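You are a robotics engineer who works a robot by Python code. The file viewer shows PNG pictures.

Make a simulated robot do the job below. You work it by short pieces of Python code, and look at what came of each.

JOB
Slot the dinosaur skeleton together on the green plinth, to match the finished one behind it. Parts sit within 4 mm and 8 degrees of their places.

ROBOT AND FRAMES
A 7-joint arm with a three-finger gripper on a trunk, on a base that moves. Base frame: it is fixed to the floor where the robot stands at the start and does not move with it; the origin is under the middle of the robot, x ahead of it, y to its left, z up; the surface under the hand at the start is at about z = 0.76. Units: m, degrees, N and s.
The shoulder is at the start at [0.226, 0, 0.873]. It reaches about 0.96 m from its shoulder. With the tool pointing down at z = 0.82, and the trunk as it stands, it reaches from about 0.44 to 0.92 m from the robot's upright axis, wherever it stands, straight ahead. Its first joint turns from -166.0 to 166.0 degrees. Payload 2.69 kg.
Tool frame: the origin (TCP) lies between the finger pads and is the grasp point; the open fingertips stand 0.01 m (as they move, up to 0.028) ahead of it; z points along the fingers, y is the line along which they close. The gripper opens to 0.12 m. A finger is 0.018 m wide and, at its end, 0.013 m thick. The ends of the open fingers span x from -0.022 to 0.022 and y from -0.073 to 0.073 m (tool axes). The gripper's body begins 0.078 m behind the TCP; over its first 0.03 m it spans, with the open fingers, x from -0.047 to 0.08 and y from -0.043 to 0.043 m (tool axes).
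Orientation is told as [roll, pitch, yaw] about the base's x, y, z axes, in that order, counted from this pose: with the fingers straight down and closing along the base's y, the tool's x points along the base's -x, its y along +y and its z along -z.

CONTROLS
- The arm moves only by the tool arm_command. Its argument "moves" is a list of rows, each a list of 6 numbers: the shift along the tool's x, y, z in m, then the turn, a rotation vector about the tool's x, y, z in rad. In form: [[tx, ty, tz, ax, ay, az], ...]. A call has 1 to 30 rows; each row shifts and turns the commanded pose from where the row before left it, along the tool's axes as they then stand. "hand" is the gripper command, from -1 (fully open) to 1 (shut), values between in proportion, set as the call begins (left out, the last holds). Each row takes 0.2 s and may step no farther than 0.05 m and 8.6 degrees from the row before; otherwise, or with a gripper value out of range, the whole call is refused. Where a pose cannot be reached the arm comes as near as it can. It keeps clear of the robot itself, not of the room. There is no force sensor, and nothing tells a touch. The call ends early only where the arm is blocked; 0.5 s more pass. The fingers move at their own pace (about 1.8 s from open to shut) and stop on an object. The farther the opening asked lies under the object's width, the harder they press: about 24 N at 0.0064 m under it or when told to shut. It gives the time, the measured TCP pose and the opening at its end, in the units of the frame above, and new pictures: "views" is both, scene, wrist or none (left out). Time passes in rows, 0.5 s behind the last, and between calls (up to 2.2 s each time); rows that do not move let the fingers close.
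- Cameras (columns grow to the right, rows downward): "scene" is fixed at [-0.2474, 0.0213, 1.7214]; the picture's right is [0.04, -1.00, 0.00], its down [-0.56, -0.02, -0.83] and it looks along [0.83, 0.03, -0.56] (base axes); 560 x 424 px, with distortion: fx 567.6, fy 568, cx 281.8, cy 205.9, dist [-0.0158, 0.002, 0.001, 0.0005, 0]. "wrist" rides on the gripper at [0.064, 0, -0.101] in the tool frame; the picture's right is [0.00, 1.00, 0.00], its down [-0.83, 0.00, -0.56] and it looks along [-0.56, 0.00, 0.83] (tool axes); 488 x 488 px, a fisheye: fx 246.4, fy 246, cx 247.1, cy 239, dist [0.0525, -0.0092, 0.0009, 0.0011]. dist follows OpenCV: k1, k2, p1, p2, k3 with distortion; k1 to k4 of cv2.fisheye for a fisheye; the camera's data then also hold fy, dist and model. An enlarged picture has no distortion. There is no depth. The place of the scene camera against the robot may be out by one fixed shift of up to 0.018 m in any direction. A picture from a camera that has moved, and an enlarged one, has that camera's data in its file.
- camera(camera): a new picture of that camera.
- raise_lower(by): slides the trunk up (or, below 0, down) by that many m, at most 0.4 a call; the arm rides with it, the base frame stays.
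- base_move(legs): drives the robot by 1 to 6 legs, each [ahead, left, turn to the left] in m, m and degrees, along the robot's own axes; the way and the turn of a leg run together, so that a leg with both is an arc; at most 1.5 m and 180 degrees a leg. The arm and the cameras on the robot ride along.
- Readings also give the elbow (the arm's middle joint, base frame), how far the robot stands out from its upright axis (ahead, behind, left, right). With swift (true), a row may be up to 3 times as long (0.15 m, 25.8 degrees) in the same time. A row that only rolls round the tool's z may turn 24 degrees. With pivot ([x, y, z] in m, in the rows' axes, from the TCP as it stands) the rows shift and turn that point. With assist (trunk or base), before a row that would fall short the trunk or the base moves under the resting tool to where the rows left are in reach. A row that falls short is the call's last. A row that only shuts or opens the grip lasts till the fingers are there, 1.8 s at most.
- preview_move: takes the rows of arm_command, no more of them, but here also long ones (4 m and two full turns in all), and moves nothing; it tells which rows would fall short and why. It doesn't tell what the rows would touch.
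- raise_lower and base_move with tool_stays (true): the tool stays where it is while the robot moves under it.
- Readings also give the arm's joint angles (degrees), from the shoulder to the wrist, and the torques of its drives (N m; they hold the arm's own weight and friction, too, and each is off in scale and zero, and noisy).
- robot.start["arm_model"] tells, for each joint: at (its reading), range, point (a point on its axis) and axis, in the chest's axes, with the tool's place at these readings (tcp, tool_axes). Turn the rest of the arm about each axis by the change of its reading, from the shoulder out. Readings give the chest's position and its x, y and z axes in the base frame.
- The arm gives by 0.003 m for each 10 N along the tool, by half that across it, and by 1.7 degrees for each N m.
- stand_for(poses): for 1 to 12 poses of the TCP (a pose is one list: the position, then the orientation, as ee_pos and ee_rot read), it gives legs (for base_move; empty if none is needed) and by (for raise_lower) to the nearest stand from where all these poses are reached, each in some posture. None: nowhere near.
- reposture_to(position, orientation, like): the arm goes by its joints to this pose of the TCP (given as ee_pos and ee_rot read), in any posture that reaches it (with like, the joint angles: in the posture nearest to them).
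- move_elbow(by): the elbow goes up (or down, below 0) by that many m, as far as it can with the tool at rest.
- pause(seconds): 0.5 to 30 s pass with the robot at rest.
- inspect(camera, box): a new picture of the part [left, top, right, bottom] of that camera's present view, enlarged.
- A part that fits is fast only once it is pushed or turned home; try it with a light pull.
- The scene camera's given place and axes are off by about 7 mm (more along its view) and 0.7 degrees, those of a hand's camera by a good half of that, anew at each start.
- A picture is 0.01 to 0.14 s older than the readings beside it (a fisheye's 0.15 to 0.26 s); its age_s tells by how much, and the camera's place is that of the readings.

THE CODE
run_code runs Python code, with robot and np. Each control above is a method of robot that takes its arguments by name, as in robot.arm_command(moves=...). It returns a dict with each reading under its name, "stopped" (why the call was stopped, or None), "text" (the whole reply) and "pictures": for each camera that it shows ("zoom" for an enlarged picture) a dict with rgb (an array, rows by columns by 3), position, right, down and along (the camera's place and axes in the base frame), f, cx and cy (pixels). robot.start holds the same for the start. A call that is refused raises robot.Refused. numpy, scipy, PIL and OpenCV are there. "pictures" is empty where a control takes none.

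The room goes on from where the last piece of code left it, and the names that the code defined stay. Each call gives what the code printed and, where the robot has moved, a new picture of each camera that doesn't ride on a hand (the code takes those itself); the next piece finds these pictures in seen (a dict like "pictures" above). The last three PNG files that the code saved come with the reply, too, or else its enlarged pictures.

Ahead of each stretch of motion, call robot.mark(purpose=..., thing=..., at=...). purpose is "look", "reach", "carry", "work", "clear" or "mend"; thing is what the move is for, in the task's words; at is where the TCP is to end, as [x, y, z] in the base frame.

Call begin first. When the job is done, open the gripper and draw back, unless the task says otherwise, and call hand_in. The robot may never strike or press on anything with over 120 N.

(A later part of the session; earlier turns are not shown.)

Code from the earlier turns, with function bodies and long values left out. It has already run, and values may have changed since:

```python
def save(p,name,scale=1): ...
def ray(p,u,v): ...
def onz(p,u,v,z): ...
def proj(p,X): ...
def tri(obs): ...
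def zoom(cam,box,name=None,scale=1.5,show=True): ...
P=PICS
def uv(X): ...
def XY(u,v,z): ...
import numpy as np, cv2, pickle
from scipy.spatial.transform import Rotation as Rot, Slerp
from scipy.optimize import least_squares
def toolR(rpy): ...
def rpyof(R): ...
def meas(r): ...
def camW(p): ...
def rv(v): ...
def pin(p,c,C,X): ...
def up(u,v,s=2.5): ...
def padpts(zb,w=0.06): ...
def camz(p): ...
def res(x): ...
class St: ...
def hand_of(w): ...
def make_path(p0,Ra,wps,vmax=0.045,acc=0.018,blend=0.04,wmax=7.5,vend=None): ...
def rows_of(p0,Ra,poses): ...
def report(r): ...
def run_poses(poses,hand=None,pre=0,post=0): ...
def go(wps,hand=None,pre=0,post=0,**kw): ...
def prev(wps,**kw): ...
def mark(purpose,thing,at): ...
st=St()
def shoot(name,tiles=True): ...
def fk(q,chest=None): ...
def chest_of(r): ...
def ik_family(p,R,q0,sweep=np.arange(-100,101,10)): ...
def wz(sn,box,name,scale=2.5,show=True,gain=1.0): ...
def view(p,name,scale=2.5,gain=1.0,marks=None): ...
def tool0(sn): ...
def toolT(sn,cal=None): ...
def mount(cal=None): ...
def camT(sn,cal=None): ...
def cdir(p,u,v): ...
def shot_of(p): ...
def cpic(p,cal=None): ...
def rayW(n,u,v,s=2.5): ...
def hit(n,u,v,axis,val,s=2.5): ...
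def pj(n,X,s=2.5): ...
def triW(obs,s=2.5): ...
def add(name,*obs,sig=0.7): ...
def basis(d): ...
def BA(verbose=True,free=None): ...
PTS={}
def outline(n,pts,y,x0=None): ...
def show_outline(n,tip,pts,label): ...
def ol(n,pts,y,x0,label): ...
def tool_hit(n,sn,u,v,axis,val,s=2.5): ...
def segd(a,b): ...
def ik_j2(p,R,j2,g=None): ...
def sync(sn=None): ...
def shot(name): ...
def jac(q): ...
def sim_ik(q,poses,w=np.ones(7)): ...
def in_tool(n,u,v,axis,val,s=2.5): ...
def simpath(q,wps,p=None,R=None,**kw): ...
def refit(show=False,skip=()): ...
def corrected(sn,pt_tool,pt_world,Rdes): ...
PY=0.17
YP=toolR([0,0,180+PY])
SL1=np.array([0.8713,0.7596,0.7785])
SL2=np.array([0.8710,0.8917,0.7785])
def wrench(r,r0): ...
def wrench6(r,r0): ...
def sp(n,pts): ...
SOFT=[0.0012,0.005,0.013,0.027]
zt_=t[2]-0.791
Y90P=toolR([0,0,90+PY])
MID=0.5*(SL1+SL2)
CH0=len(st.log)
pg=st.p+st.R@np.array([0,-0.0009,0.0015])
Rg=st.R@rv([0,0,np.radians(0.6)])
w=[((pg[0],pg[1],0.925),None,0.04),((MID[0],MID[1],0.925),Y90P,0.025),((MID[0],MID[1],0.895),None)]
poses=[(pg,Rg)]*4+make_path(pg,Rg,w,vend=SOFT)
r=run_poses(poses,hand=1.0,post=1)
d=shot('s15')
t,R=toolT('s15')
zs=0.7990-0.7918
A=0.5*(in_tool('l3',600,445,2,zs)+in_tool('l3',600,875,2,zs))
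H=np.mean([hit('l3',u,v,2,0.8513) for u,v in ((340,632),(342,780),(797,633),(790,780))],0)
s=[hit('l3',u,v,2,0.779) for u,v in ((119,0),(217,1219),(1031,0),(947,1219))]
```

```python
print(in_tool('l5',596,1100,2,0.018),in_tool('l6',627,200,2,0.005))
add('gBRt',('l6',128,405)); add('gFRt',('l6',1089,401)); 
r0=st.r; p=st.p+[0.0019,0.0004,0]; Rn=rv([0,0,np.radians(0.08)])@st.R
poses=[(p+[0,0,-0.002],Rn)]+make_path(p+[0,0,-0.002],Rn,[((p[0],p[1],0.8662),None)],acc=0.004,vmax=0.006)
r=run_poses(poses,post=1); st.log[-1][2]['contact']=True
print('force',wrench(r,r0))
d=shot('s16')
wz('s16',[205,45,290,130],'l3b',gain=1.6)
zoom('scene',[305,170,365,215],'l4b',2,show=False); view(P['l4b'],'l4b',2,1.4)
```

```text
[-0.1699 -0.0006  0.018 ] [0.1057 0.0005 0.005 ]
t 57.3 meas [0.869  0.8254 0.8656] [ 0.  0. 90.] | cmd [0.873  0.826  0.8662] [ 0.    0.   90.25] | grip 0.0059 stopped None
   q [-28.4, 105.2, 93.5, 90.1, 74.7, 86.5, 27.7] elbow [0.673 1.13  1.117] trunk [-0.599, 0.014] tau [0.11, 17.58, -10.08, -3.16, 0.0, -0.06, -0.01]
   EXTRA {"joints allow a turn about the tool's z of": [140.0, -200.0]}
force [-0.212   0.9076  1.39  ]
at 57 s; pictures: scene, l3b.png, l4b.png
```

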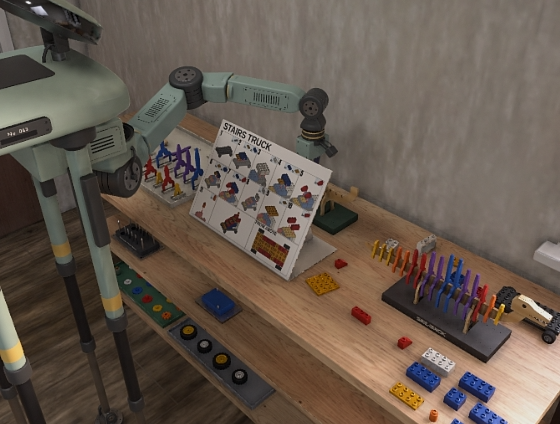

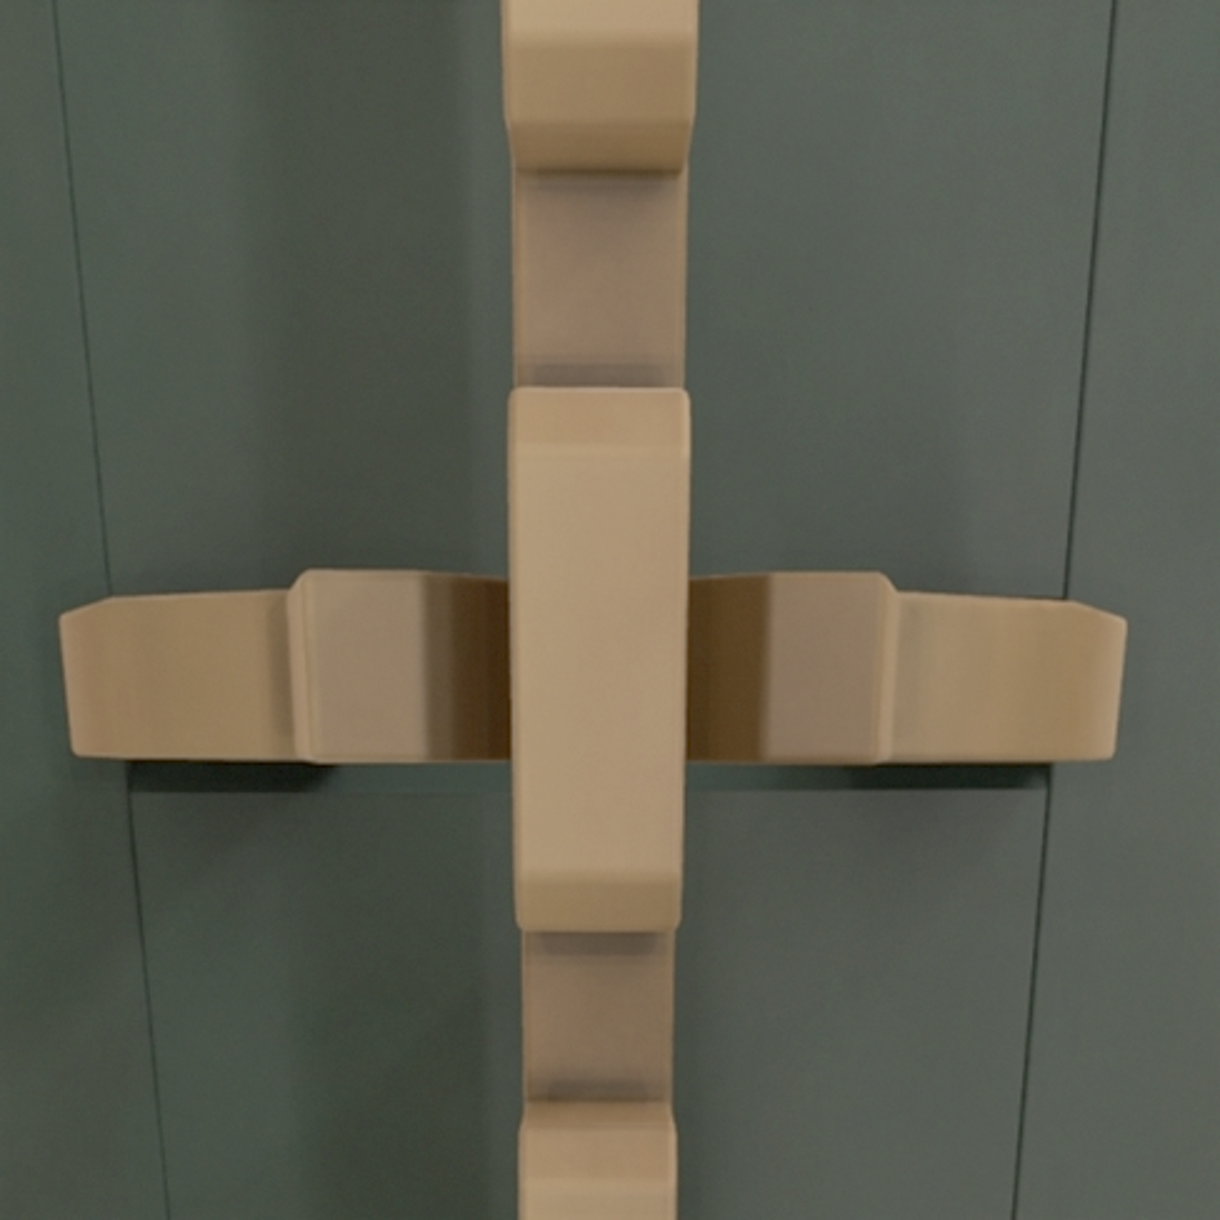

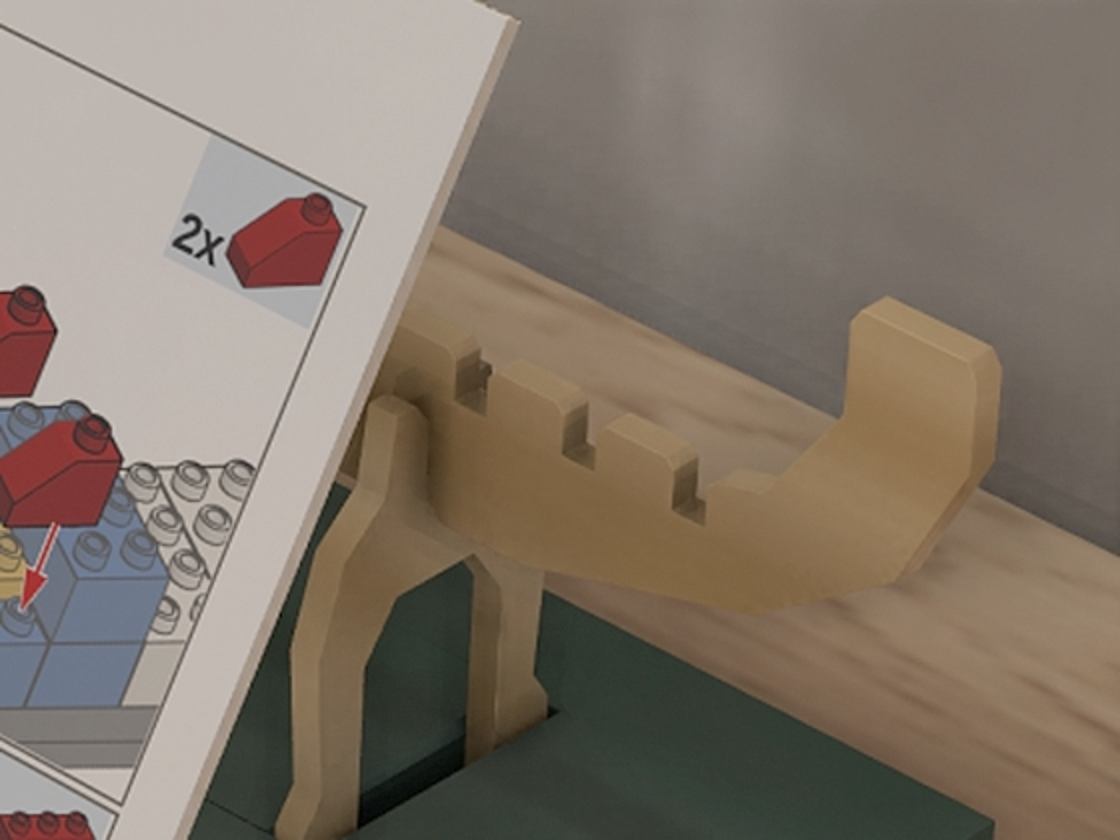

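```python
r=go([(st.p+[0,0,-0.0035],None)],acc=0.002,post=1); st.log[-1][2]['contact']=True
print('force',wrench(r,r0))
d=shot('s17')
zoom('scene',[305,170,365,215],'l4c',2,show=False); view(P['l4c'],'l4c',2,1.4)
print('before',np.round([hit('l4b',u,v,0,0.8675,2)[1:] for u,v in ((770,497),(843,415),(862,311),(968,363),(975,455),(893,583),(742,613),(705,525),(594,470),(487,415))],4).tolist())
```

```text
t 58.3 meas [0.8693 0.8255 0.8652] [-0.1 -0.1 90. ] | cmd [0.873  0.826  0.8627] [ 0.    0.   90.25] | grip 0.0059 stopped None
   q [-28.3, 105.2, 93.7, 89.9, 74.7, 86.6, 27.8] elbow [0.675 1.129 1.112] trunk [-0.599, 0.014] tau [-0.94, 15.5, -8.43, -2.98, 0.16, -0.11, 0.09]
   EXTRA {"joints allow a turn about the tool's z of": [140.0, -200.0]}
force [-0.842  -0.1431  6.1333]
before [[0.6903, 0.8635], [0.6779, 0.8836], [0.6759, 0.9024], [0.6559, 0.9024], [0.6531, 0.8878], [0.666, 0.8595], [0.6939, 0.8411], [0.7022, 0.853], [0.7244, 0.8527], [0.7462, 0.8528]]
at 58 s; pictures: scene, l4c.png
```

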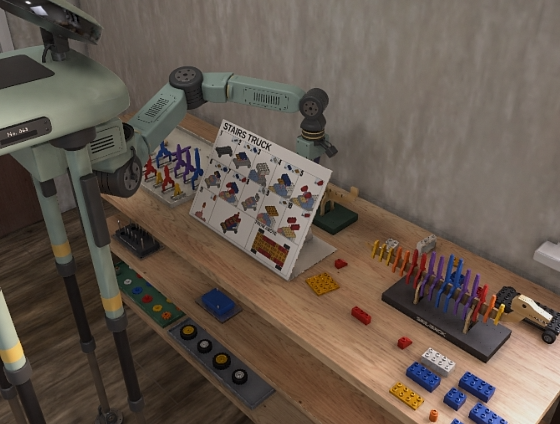

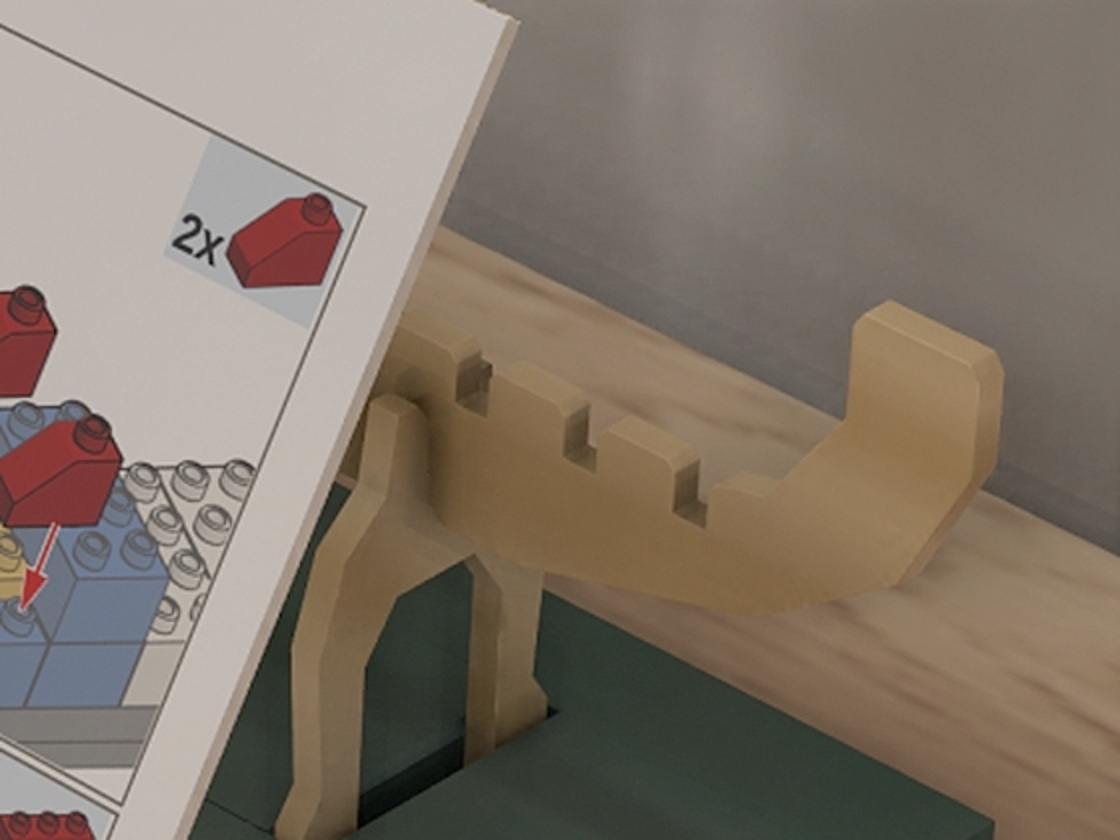

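```python
mark('work','spine (light pull to try the joint)',(MID[0],MID[1],0.868))
r=go([(st.p+[0,0,0.0065],None)],acc=0.003,post=1); st.log[-1][2]['contact']=True
print('force',wrench(r,r0))
zoom('scene',[305,170,365,215],'l4d',2,show=False); view(P['l4d'],'l4d',2,1.4)
```

```text
t 59.4 meas [0.8711 0.8254 0.8697] [ 0.1  0.1 89.9] | cmd [0.873  0.826  0.8692] [ 0.    0.   90.25] | grip 0.0059 stopped None
   q [-28.3, 105.4, 93.3, 89.7, 74.4, 86.8, 28.0] elbow [0.675 1.131 1.114] trunk [-0.599, 0.014] tau [-0.74, 17.77, -10.81, -3.04, 0.17, -0.17, -0.03]
   EXTRA {"joints allow a turn about the tool's z of": [140.0, -200.0]}
force [-0.0007  0.0757  0.0354]
at 59 s; pictures: scene, l4d.png
```

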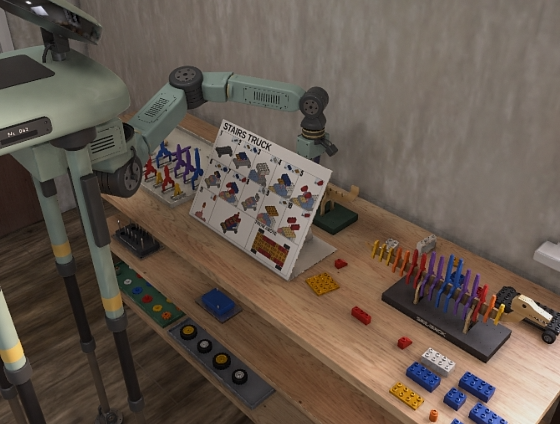

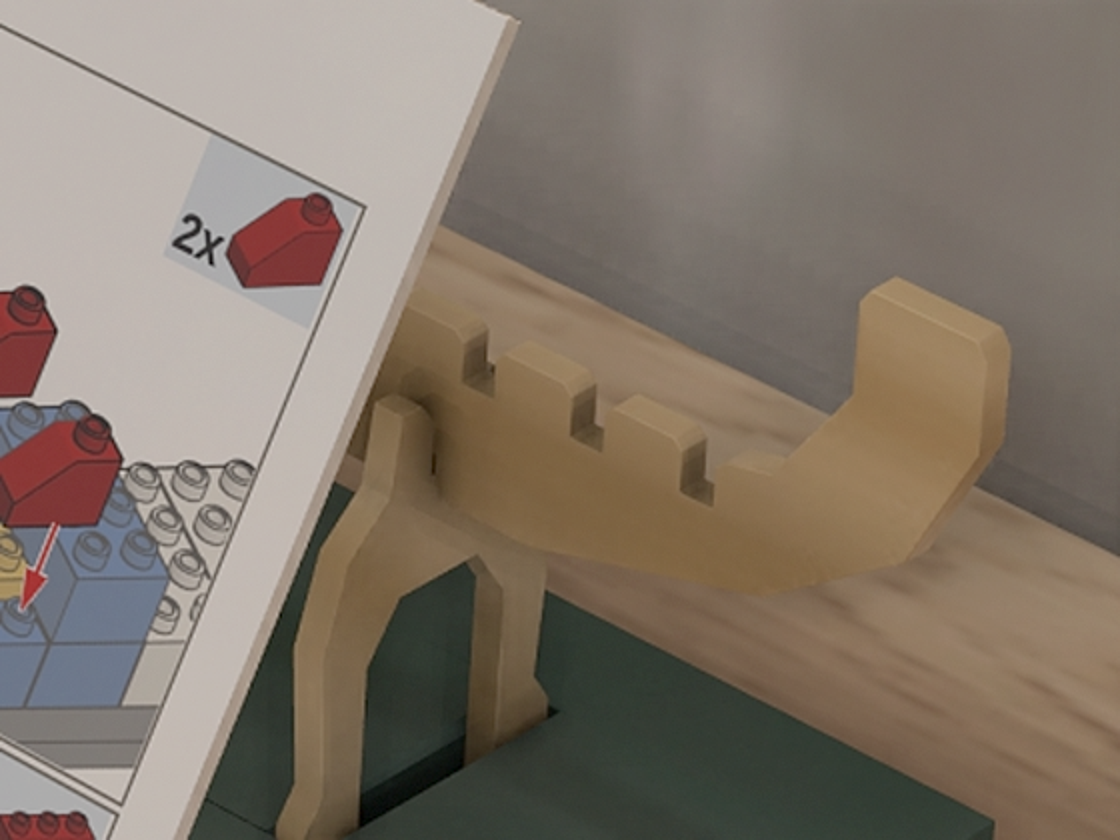

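```python
mark('carry','spine',(MID[0],MID[1],0.865))
r=go([(st.p+[-0.0005,0,-0.0085],None)],acc=0.003,post=1); st.log[-1][2]['contact']=True
print('force',wrench(r,r0))
d=shot('s18')
zoom('scene',[305,170,365,215],'l4e',2,show=False); view(P['l4e'],'l4e',2,1.4)
wz('s18',[205,45,290,130],'l3c',gain=1.6)
```

```text
t 60.5 meas [0.8699 0.8248 0.8661] [-0.2  0.2 89.9] | cmd [0.8726 0.826  0.8607] [ 0.    0.   90.25] | grip 0.0059 stopped None
   q [-28.3, 105.2, 93.6, 90.1, 74.9, 86.3, 27.6] elbow [0.671 1.13  1.117] trunk [-0.599, 0.014] tau [-0.27, 14.19, -7.3, -1.46, -0.37, 0.04, 0.02]
   EXTRA {"joints allow a turn about the tool's z of": [140.0, -200.0]}
force [2.2372 0.0923 8.7791]
at 61 s; pictures: scene, l4e.png, l3c.png
```

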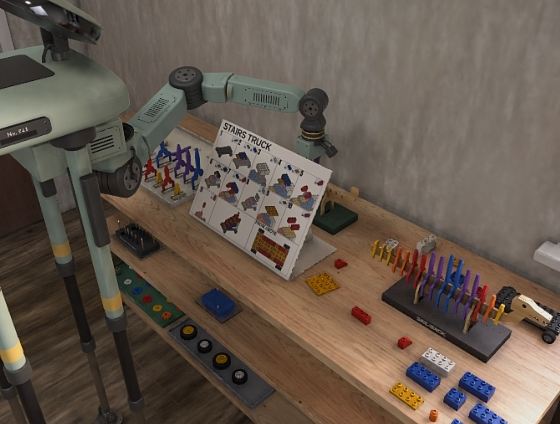

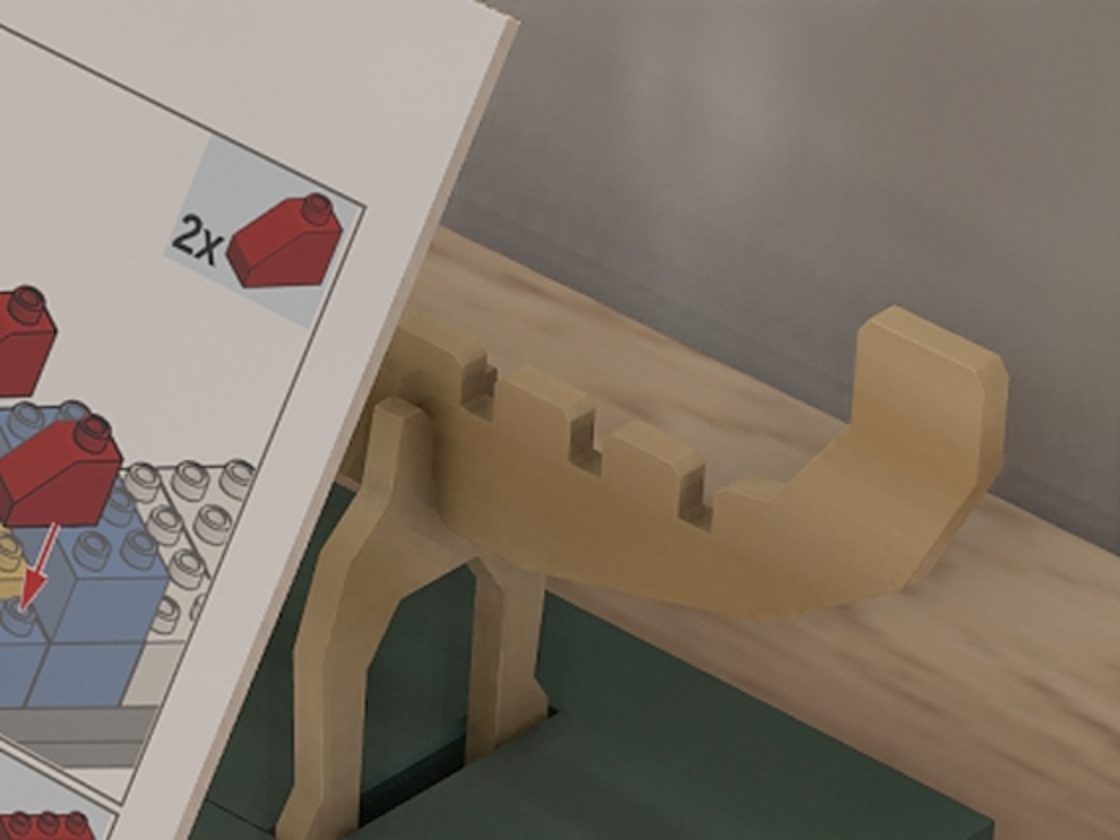

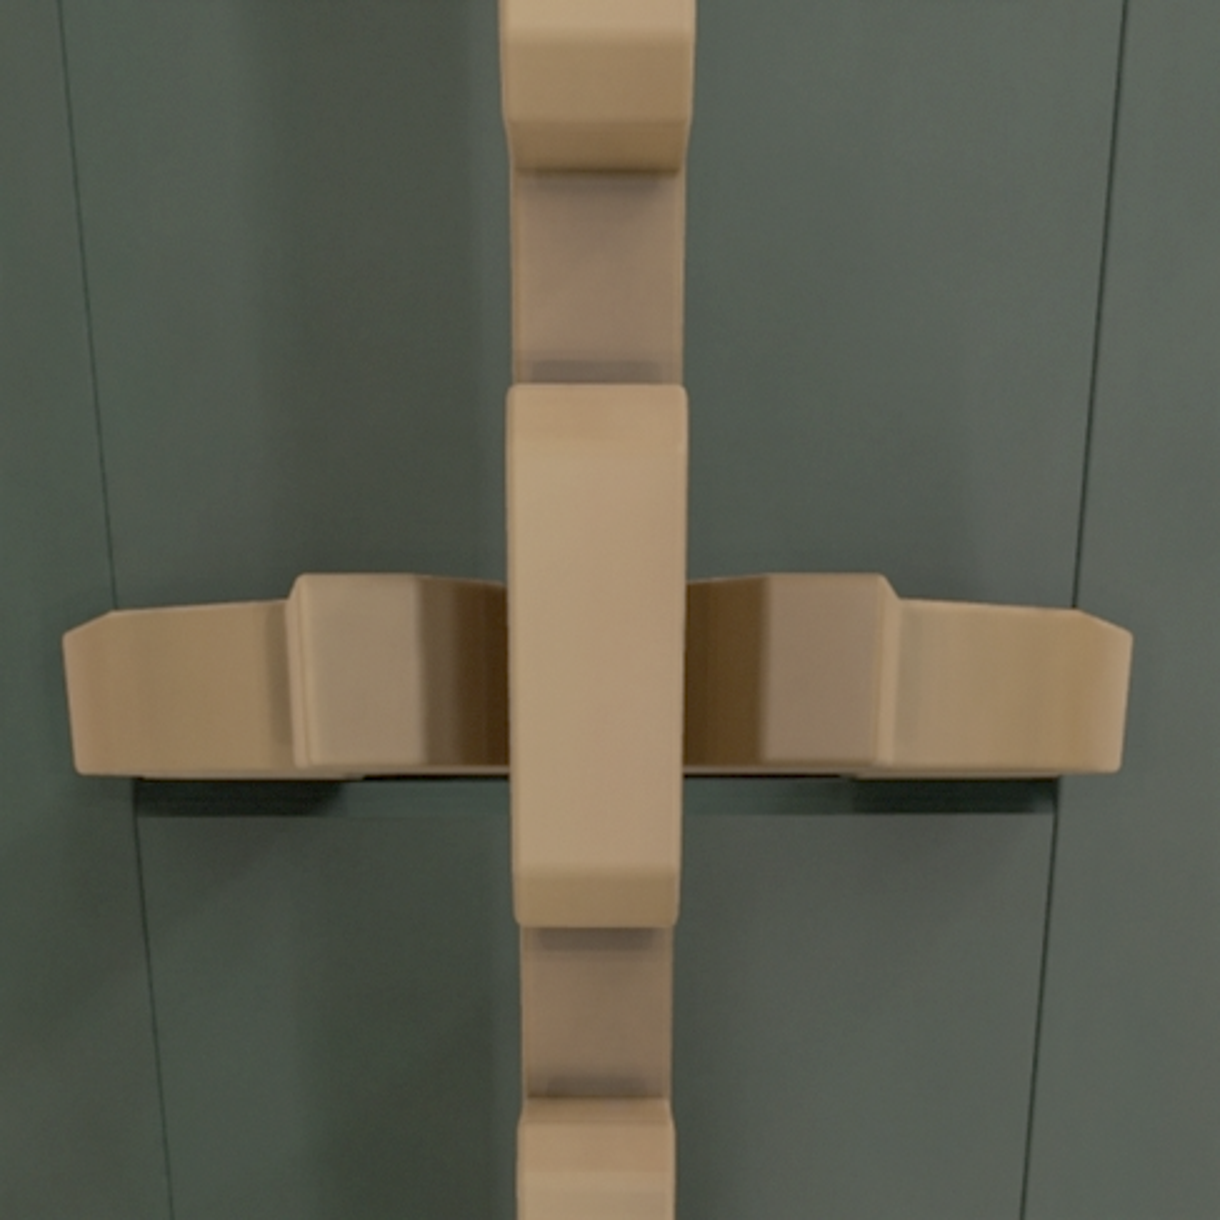

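```python
src4=r'''
ZF=0.7607
# rib classes: height, half width, height of the slot's top, shoulder height, grip depth
RIB=dict(Y=dict(h=0.048,hw=0.016,s=0.020,sh=0.026,g=0.014),O=dict(h=0.066,hw=0.020,s=0.025,sh=0.038,g=0.021),
         R=dict(h=0.0915,hw=0.023,s=0.035,sh=0.050,g=0.027),P=dict(h=0.1155,hw=0.0265,s=0.0438,sh=0.058,g=0.031),B=dict(h=0.1375,hw=0.029,s=0.0495,sh=0.064,g=0.035))
TRAY={'f0':'Y','f1':'R','f2':'Y','f3':'R','f4':'R','f6':'P','f7':'Y','f8':'O','b0':'B','b1':'P','b2':'P','b4':'B','b6':'Y','b7':'O','b8':'O'}
PLACED={}
ZS=np.array([0,.8527,.8527,.8525,.8523,.852,.8517,.8512,.8506,.8499,.849,.8481,.8471,.8461,.845,.8439,.8427])
def slot(i):
    y=0.7595+(i-3.5)*0.022; return np.array([0.8705-(y-0.76)*0.003,y,ZS[i]])
def ribboxes(c,x,y,z0):
    r=RIB[c]; return [((x-r['hw'],y-.003,z0),(x+r['hw'],y+.003,z0+r['sh'])),((x-.0075,y-.003,z0),(x+.0075,y+.003,z0+r['h']))]
EXTRA={'skull':[((0.768,1.465,ZF),(0.792,1.555,ZF+0.037))],'fallen':[((0.724,1.347,ZF),(0.845,1.402,ZF+0.006))]}
def obstacles():
    O={}
    for k,c in TRAY.items(): O[k]=ribboxes(c,PTS[k][0],PTS[k][1],ZF)
    for i,c in PLACED.items(): s=slot(i); O['rib%d'%i]=ribboxes(c,s[0],s[1],s[2]-RIB[c]['s'])
    O['card']=[((0.575+0.151*a,0.645,0.757+0.265*a),(0.592+0.151*(a+0.05),1.056,0.757+0.265*(a+0.05))) for a in np.arange(0,1,0.05)]+[((0.66,0.645,0.757),(0.775,0.96,0.85)),((0.66,0.645,0.757),(0.745,0.96,0.95))]
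    O['spine']=[((0.867,0.69,0.83),(0.874,0.90,0.862)),((0.867,0.90,0.83),(0.874,1.075,0.857))]
    O['neck']=[((0.867,0.652,0.85),(0.874,0.679,0.903)),((0.867,0.679,0.85),(0.874,0.685,0.88))]
    O['legs']=[((0.84,y-.003,0.778),(0.90,y+.003,0.836)) for y in (0.7595,0.8915)]+[((0.857,y-.003,0.778),(0.884,y+.003,0.852)) for y in (0.7595,0.8915)]
    O['plinth']=[((0.815,0.686,0.757),(0.926,0.967,0.779))]
    O['traywall']=[((0.562,1.118,0.757),(0.568,1.59,0.776)),((0.905,1.118,0.757),(0.911,1.59,0.776)),((0.562,1.118,0.757),(0.911,1.124,0.776)),((0.562,1.582,0.757),(0.911,1.59,0.776))]
    O['wall']=[((1.0,0,0),(1.2,2,2))]
    O.update(EXTRA); return O
def boxpts(a,b,d=0.006):
    g=[np.linspace(a[i],b[i],max(2,int(np.ceil((b[i]-a[i])/d))+1)) for i in range(3)]
    X=np.stack(np.meshgrid(*g,indexing='ij'),-1); m=np.zeros(X.shape[:3],bool); m[[0,-1]]=1; m[:,[0,-1]]=1; m[:,:,[0,-1]]=1
    return X[m]
def handpts(w):
    h=w/2; B=[((-.022,h,-.016),(.022,h+.013,.028)),((-.009,-h-.013,-.016),(.009,-h,.028)),((-.025,h,-.032),(.025,h+.021,-.016)),((-.013,-h-.021,-.032),(.013,-h,-.016)),
      ((-.022,-max(.034,h+.02),-.055),(.022,max(.034,h+.02),-.032)),((-.025,-.04,-.085),(.025,.04,-.055))]
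    return np.vstack([boxpts(*b) for b in B]+[boxpts((-.047,-.043,-.15),(.03,.043,-.082),0.012),boxpts((.03,-.016,-.135),(.092,.016,-.094),0.01),boxpts((-.045,-.045,-.28),(.045,.045,-.15),0.02)])
def heldpts(c):
    r=RIB[c]; zb=0.026-r['g']+r['h']
    return np.vstack([boxpts((-r['hw'],-.003,zb-r['sh']),(r['hw'],.003,zb),0.004),boxpts((-.0075,-.003,zb-r['h']),(.0075,.003,zb),0.004)])
def clearance(poses,w,held=None,ignore=(),top=6,p0=None):
    O={k:v for k,v in obstacles().items() if k not in ignore}
    ps=[(st.p,st.R) if p0 is None else p0]+list(poses)+[poses[-1]]*2
    sl=Slerp(np.arange(len(ps)),Rot.from_matrix(np.array([p[1] for p in ps]))); Pp=np.array([p[0] for p in ps])
    tt=np.arange(0,len(ps)-1,0.2); X=np.stack([np.interp(tt,np.arange(len(ps)),Pp[:,j]) for j in range(3)],1); Rs=sl(tt).as_matrix()
    Xf=X.copy()
    for i in range(1,len(X)): Xf[i]=Xf[i-1]+(X[i]-Xf[i-1])*0.28
    out={}
    for nm,pts in (('hand',handpts(w)),('part',held)):
        if pts is None: continue
        Wp=(np.einsum('tij,nj->tni',Rs,pts)+Xf[:,None]).astype(np.float32)
        lo=Wp.min(1); hi=Wp.max(1)
        for k,bs in O.items():
            for a,b in bs:
                a=np.array(a,np.float32); b=np.array(b,np.float32)
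                near=np.linalg.norm(np.maximum(np.maximum(a-hi,lo-b),0),axis=1)<0.04
                if not near.any(): continue
                d=np.linalg.norm(np.maximum(np.maximum(a-Wp[near],Wp[near]-b),0),axis=2).min(1); j=d.argmin()
                if d[j]<out.get((nm,k),(9,))[0]: out[(nm,k)]=(float(d[j]),float(tt[near][j]))
    res=sorted(out.items(),key=lambda e:e[1][0])
    print('clear(mm,row/%d):'%len(poses),', '.join('%s-%s %.0f@%.0f'%(k[0],k[1],v[0]*1000,v[1]) for k,v in res[:top]))
    return dict(res)
def graspz(c): return ZF+RIB[c]['h']-RIB[c]['g']+0.026
def seatz(i,c): return ZS[i]+RIB[c]['h']-RIB[c]['s']-RIB[c]['g']+0.026
'''
exec(src4)
TY=0.45; YT=toolR([0,0,180+TY])
k='f0'; G=np.array([PTS[k][0],PTS[k][1],graspz('Y')]); print(G)
w=[((st.p[0],st.p[1],0.935),None,0.04),((0.85,1.16,0.955),YT,0.07),((G[0],G[1],0.955),YT,0.035),(G,None)]
poses=make_path(st.p,st.R,w,vend=SOFT,wmax=8.3); clearance(poses,0.02,ignore=(k,))
Q=simpath(st.r['joint angles'],w); print(Q[:,3].max())
```

```text
[0.6174 1.1549 0.8207]
clear(mm,row/25): hand-spine 4@0, hand-f1 13@27, hand-b0 17@27, hand-traywall 18@27, hand-legs 40@2, hand-b1 49@27
n 24 end q [-102.  114.   92.  140.   76.   71.  -38.] j2 range 106.0 120.0 j6 max 92.0 card min 0.097 at 0
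140.14182243477208
at 61 s; pictures: none, as the robot has not moved
```

```python
refit(True)
mark('reach','yellow rib',G)
w=[((st.p[0],st.p[1],0.935),None,0.04),((0.85,1.16,0.955),YT,0.07),((G[0],G[1],0.955),YT,0.035),(G,None)]
r=go(w,hand=hand_of(0.02),pre=1,vend=SOFT,post=1,wmax=8.3); refit(True)
d=shot('s19')
wz('s19',[180,125,315,260],'q1',gain=1.3)
zoom('scene',[305,170,365,215],'l4f',2,show=False); view(P['l4f'],'l4f',2,1.4)
```

```text
refit [-3.46 -0.24 -0.8 ] [-0.2   0.1  -0.17]
[[-0. -0. -0.  0. -0.  0.]]
t 66.3 meas [0.6189 1.1567 0.8215] [   0.     0.2 -179.6] | cmd [0.6174 1.1549 0.8207] [   0.      0.   -179.55] | grip 0.0201 stopped None
   q [-101.6, 101.7, 87.5, 139.9, 80.6, 82.6, -39.9] elbow [0.321 1.357 1.096] trunk [-0.599, 0.014] tau [-0.36, 11.69, -8.84, -2.52, 0.04, 0.0, 0.04]
   EXTRA {"joints allow a turn about the tool's z of": [210.0, -130.0]}
refit [1.5  1.52 0.68] [ 0.13 -0.05 -0.24]
[[-0.07 -0.31 -0.12 -0.13  0.05  0.24]
 [ 0.07  0.31  0.12 -0.13 -0.15  0.19]]
at 66 s; pictures: scene, q1.png, l4f.png
```

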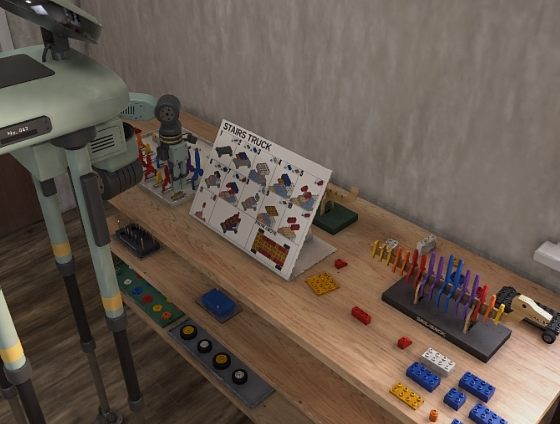

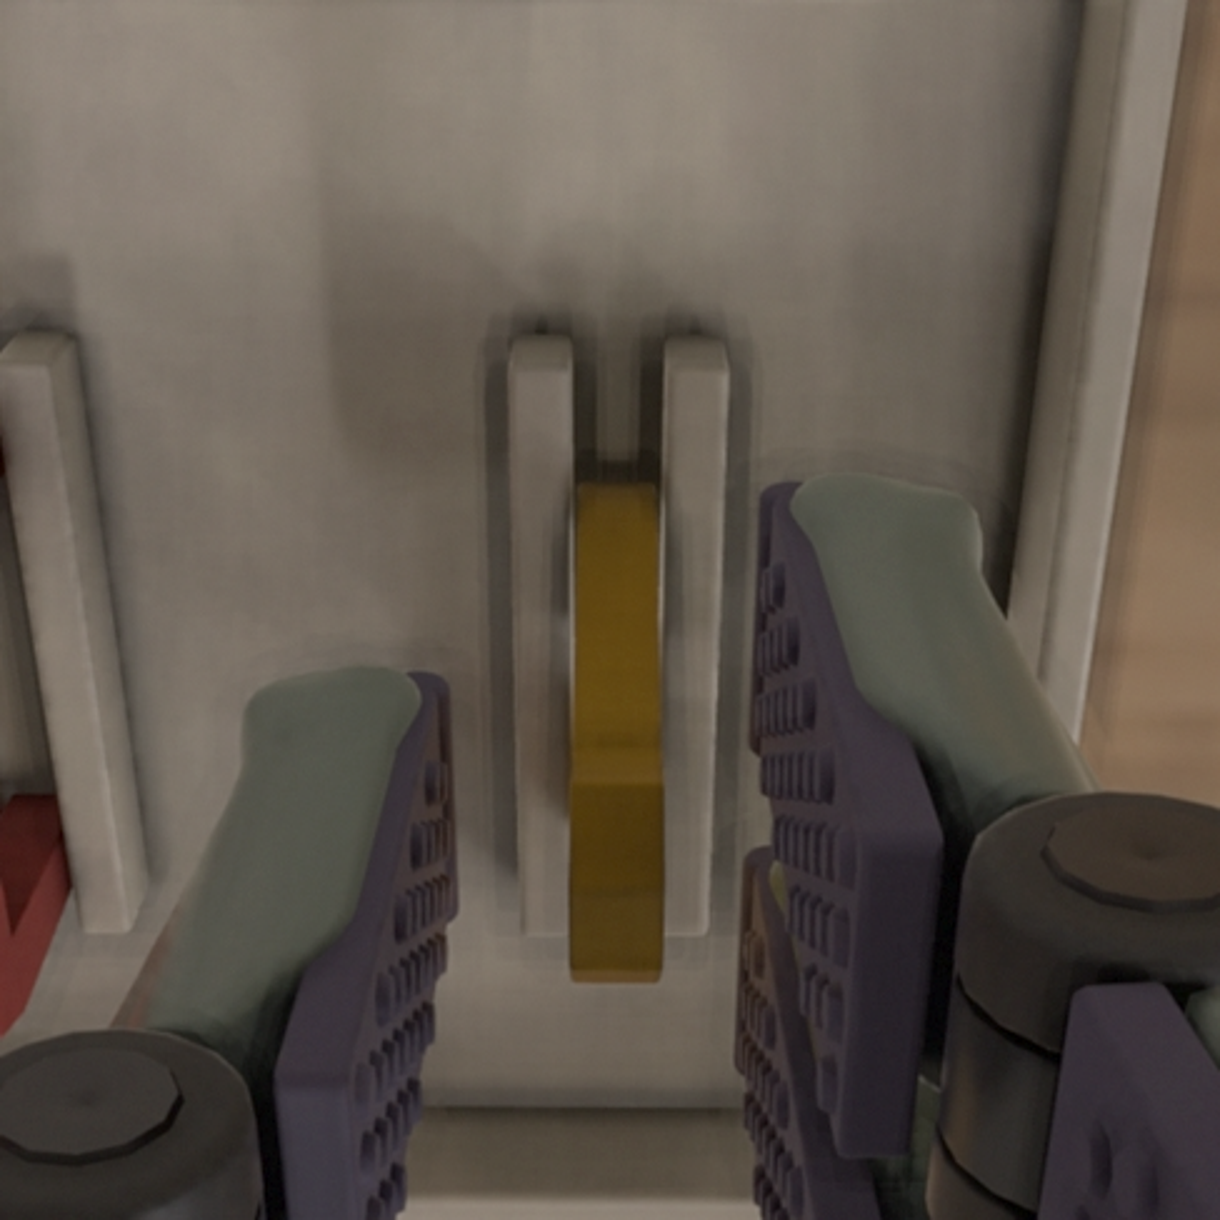

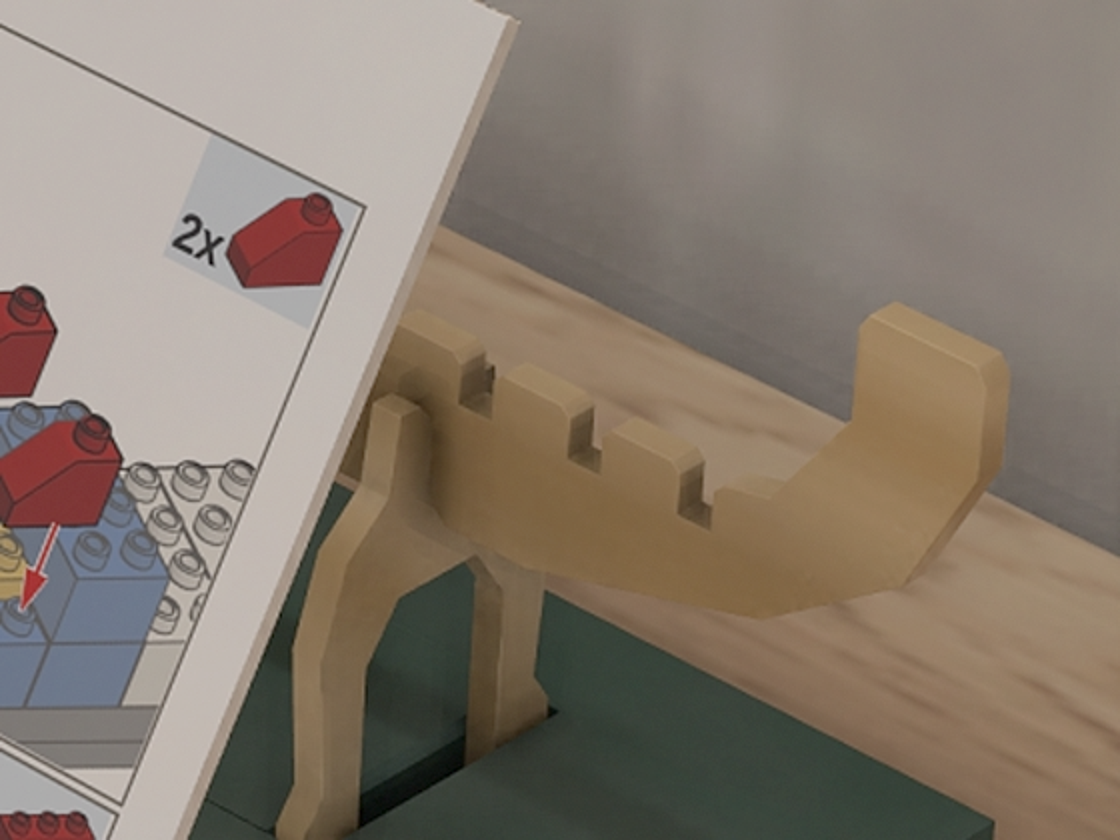

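```python
t,R=toolT('s19'); print(t,rpyof(R))
for z in (0.007,0.008,0.009):
    a=hit('q1',541,369,2,ZF+z); b=hit('q1',548,935,2,ZF+z); c=hit('q1',696,371,2,ZF+z); print(z,a,b,a[0]-b[0],0.5*(a+b),'pitch',hit('q1',22,365,2,ZF+z)[1]-c[1])
print('rail base',hit('q1',541,336,2,ZF))
print('foot',hit('q1',617,484,2,ZF),'tip far',hit('q1',617,982,2,ZF+0.048),'tip near',hit('q1',617,893,2,ZF+0.048),'wide',hit('q1',617,783,2,ZF+0.0405))
def colmask(rgb,c):
    hsv=cv2.cvtColor(cv2.GaussianBlur(rgb,(3,3),0),cv2.COLOR_RGB2HSV).astype(int); h,s,v=hsv[...,0],hsv[...,1],hsv[...,2]
    return {'Y':(h>=14)&(h<=30)&(s>170),'O':(h>=4)&(h<=15)&(s>165),'R':((h<=4)|(h>=172))&(s>130),'P':(h>=125)&(h<=152)&(s>105),'B':(h>=100)&(h<=120)&(s>110)}[c]&(v>12)
def rib_ends(n,c):
    m=colmask(P[n]['rgb'],c).astype(np.uint8); H,Wd=m.shape
    u0=int(pin(P[n],*mount(),np.array([0.01,0,0.03]))[0,0]); 
    m[:,:u0-45]=0; m[:,u0+45:]=0
    nn,lab,stt,_=cv2.connectedComponentsWithStats(m); j=1+np.argmax(stt[1:,4]); mm=lab==j
    rows=np.where(mm.sum(1)>0.5*np.median(mm.sum(1)[mm.any(1)]))[0]; v0,v1=rows[0]-0.5,rows[-1]+0.5
    cu=lambda a,b: np.mean([0.5*(np.where(mm[v])[0][0]+np.where(mm[v])[0][-1]) for v in range(a,b)])
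    return (cu(rows[0]+3,rows[0]+10),v0),(cu(rows[-1]-10,rows[-1]-3),v1)
print([(np.array(e)+0.5)*2.5-0.5 for e in rib_ends('q1','Y')])
```

```text
[0.6193 1.1566 0.8217] [  -0.0193    0.1032 -179.4385]
0.007 [0.6407 1.1613 0.7677] [0.5926 1.1611 0.7677] 0.04809996090539437 [0.6167 1.1612 0.7677] pitch 0.0492774553648474
0.008 [0.641  1.1613 0.7687] [0.5932 1.161  0.7687] 0.047782190951750625 [0.6171 1.1611 0.7687] pitch 0.04895190635374158
0.009 [0.6413 1.1612 0.7697] [0.5938 1.161  0.7697] 0.04746442099810699 [0.6176 1.1611 0.7697] pitch 0.048626357342636206
rail base [0.6413 1.1615 0.7607]
foot [0.6299 1.1556 0.7607] tip far [0.6136 1.1554 0.8087] tip near [0.6201 1.1555 0.8087] wide [0.624  1.1555 0.8012]
[array([617.3571, 484.5   ]), array([615.75, 977.  ])]
at 66 s; pictures: none, as the robot has not moved
```

```python
RIB['Y']['hw']=0.014
def shot(name):
    d=shoot(name,tiles=False); d['full']['shot']=name; P[name]=d['full']; st.log[-1][2]['avg']=tool0(name); return d
def refit(show=False):
    L=[(i,e) for i,e in enumerate(st.log) if i>=CH0 and not e[2].get('contact')]
    def f(x):
        o=[]
        for i,(p,R,r) in L:
            t,Rm=r.get('avg') or meas(r); o+=list((rv(x[3:])@(p-st.p)+st.p+x[:3]-t)/0.0007)+list(Rot.from_matrix(rv(x[3:])@R@Rm.T).as_rotvec()/0.006)
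        return np.array(o)
    s=least_squares(f,np.zeros(6),x_scale=0.001); x=s.x; p0=st.p.copy()
    st.log=[((rv(x[3:])@(p-p0)+p0+x[:3],rv(x[3:])@R,r) if i>=CH0 else (p,R,r)) for i,(p,R,r) in enumerate(st.log)]
    st.p=p0+x[:3]; st.R=rv(x[3:])@st.R
    if show: print('refit',(x[:3]*1000).round(2),np.degrees(x[3:]).round(2),'last res',(-s.fun.reshape(-1,6)*[0.7,0.7,0.7,0.34,0.34,0.34]).round(2)[-1])
def carry_wps(k,i,c,hov=0.019):
    r=RIB[c]; drop=0.026-r['g']+r['h']; s=slot(i); p=st.p
    ahead=[RIB[cc]['h'] for kk,cc in TRAY.items() if kk!=k and kk[0]=='b' and p[1]-0.21<PTS[kk][1]<p[1]+0.06] if k[0]=='f' else []
    over=[slot(j)[2]+RIB[cc]['h']-RIB[cc]['s'] for j,cc in PLACED.items() if j>i]+[0.862]
    z2=max(max(over)+0.022+drop,seatz(i,c)+hov+0.03)
    z1=max(ZF+max(ahead+[0.04])+0.025+drop,z2-0.03)
    return [((p[0],p[1],z1),None,0.025 if k[0]=='f' else 0.05),((0.86,max(p[1]-0.12,1.14),max(z1,z2) if k[0]=='f' else z2),YP,0.09),((s[0],s[1],z2),YP,0.02),((s[0],s[1],seatz(i,c)+hov),None)]
def plan_carry(k,i):
    c=TRAY[k]; w=carry_wps(k,i,c); poses=make_path(st.p,st.R,w,vend=SOFT)
    cl=clearance(poses,0.006,heldpts(c),ignore=(k,)); 
    Q=simpath(st.r['joint angles'],w); return poses,cl
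r=go([(st.p+[-0.0024,-0.0010,-0.0008],None)],post=1)
d=shot('s20'); wz('s20',[180,125,315,260],'q2',show=False)
def grasp_off(n,c):
    t,R=toolT(shot_of(P[n])); (ua,va),(ub,vb)=rib_ends(n,c); c0,C0=mount(); o=t+R@c0
    def h(u,v,z): dd=R@C0@cdir(P[n],u,v); return o+dd*(z-o[2])/dd[2]
    tip=h(ub,vb,ZF+RIB[c]['h'])+[0.00325,0,0]; ft=h(ua,va,ZF)
    e=R.T@(tip-t); print('rib tip world',tip.round(4),'in tool',(e*1000).round(2),'foot hw',((ft-tip)*1000).round(1)[:2]); return tip,e
tip,e=grasp_off('q2','Y'); refit(True)
poses,cl=plan_carry('f0',1)
```

```text
t 67.0 meas [0.6163 1.1545 0.8221] [   0.     0.2 -179.6] | cmd [0.6165 1.1554 0.8206] [  -0.13    0.05 -179.79] | grip 0.0201 stopped None
   q [-101.9, 101.7, 87.6, 140.4, 80.8, 82.5, -40.2] elbow [0.318 1.356 1.096] trunk [-0.599, 0.014] tau [-0.43, 11.15, -8.72, -2.02, 0.14, -0.06, 0.01]
   EXTRA {"joints allow a turn about the tool's z of": [210.0, -130.0]}
rib tip world [0.6154 1.155  0.8087] in tool [-1.55  0.11 13.4 ] foot hw [13.4  0.2]
refit [ 0.1  -0.1   0.65] [0.06 0.01 0.02] last res [ 0.36 -0.17  0.88 -0.15 -0.14  0.32]
clear(mm,row/23): part-spine 0@21, hand-neck 5@25, hand-f1 13@0, part-neck 16@25, hand-b0 17@0, hand-spine 22@25
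n 21 end q [-10. 111.  98.  74.  68.  88. -65.] j2 range 102.0 116.0 j6 max 95.0 card min 0.124 at 20
at 67 s; pictures: scene, 188_zoom.png
```

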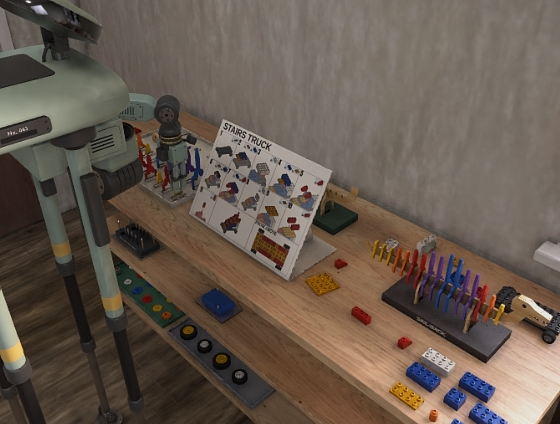

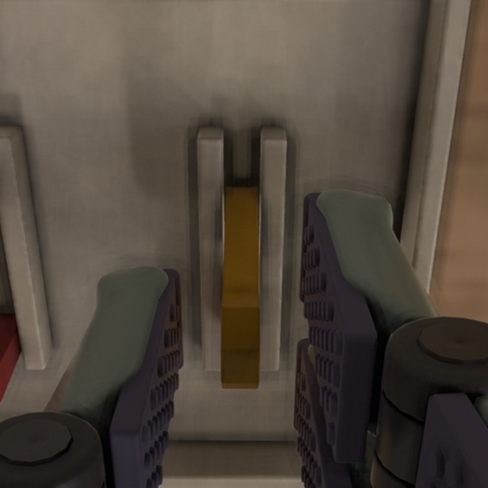

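```python
def do_carry(k,i,poses,name):
    c=TRAY[k]; s=slot(i); mark('carry',name,(s[0],s[1],seatz(i,c)))
    r=run_poses(poses,hand=1.0,pre=1,post=1); del TRAY[k]; return r
r=do_carry('f0',1,poses,'yellow rib')
d=shot('s21'); refit(True); save(d['full'],'w.png',2)
wz('s21',[70,110,330,290],'q3',gain=1.5)
wz('s21',[180,125,315,260],'q4',gain=1.5)
zoom('scene',[305,160,365,205],'l4g',2,show=False)
```

```text
t 72.9 meas [0.8701 0.702  0.9134] [   0.     0.2 -179.5] | cmd [0.8707 0.7045 0.9117] [   0.      0.   -179.83] | grip 0.0059 stopped None
   q [-9.7, 106.8, 92.6, 74.3, 73.3, 92.1, -66.5] elbow [0.693 1.016 1.124] trunk [-0.599, 0.014] tau [-0.31, 19.26, -9.85, -3.62, 0.19, -0.06, 0.01]
   EXTRA {"joints allow a turn about the tool's z of": [240.0, -110.0]}
refit [-0.44 -0.6   0.49] [-0.03 -0.05 -0.06] last res [-0.14 -1.38  0.55  0.03 -0.07  0.5 ]
at 73 s; pictures: scene, w.png, q3.png, q4.png
```

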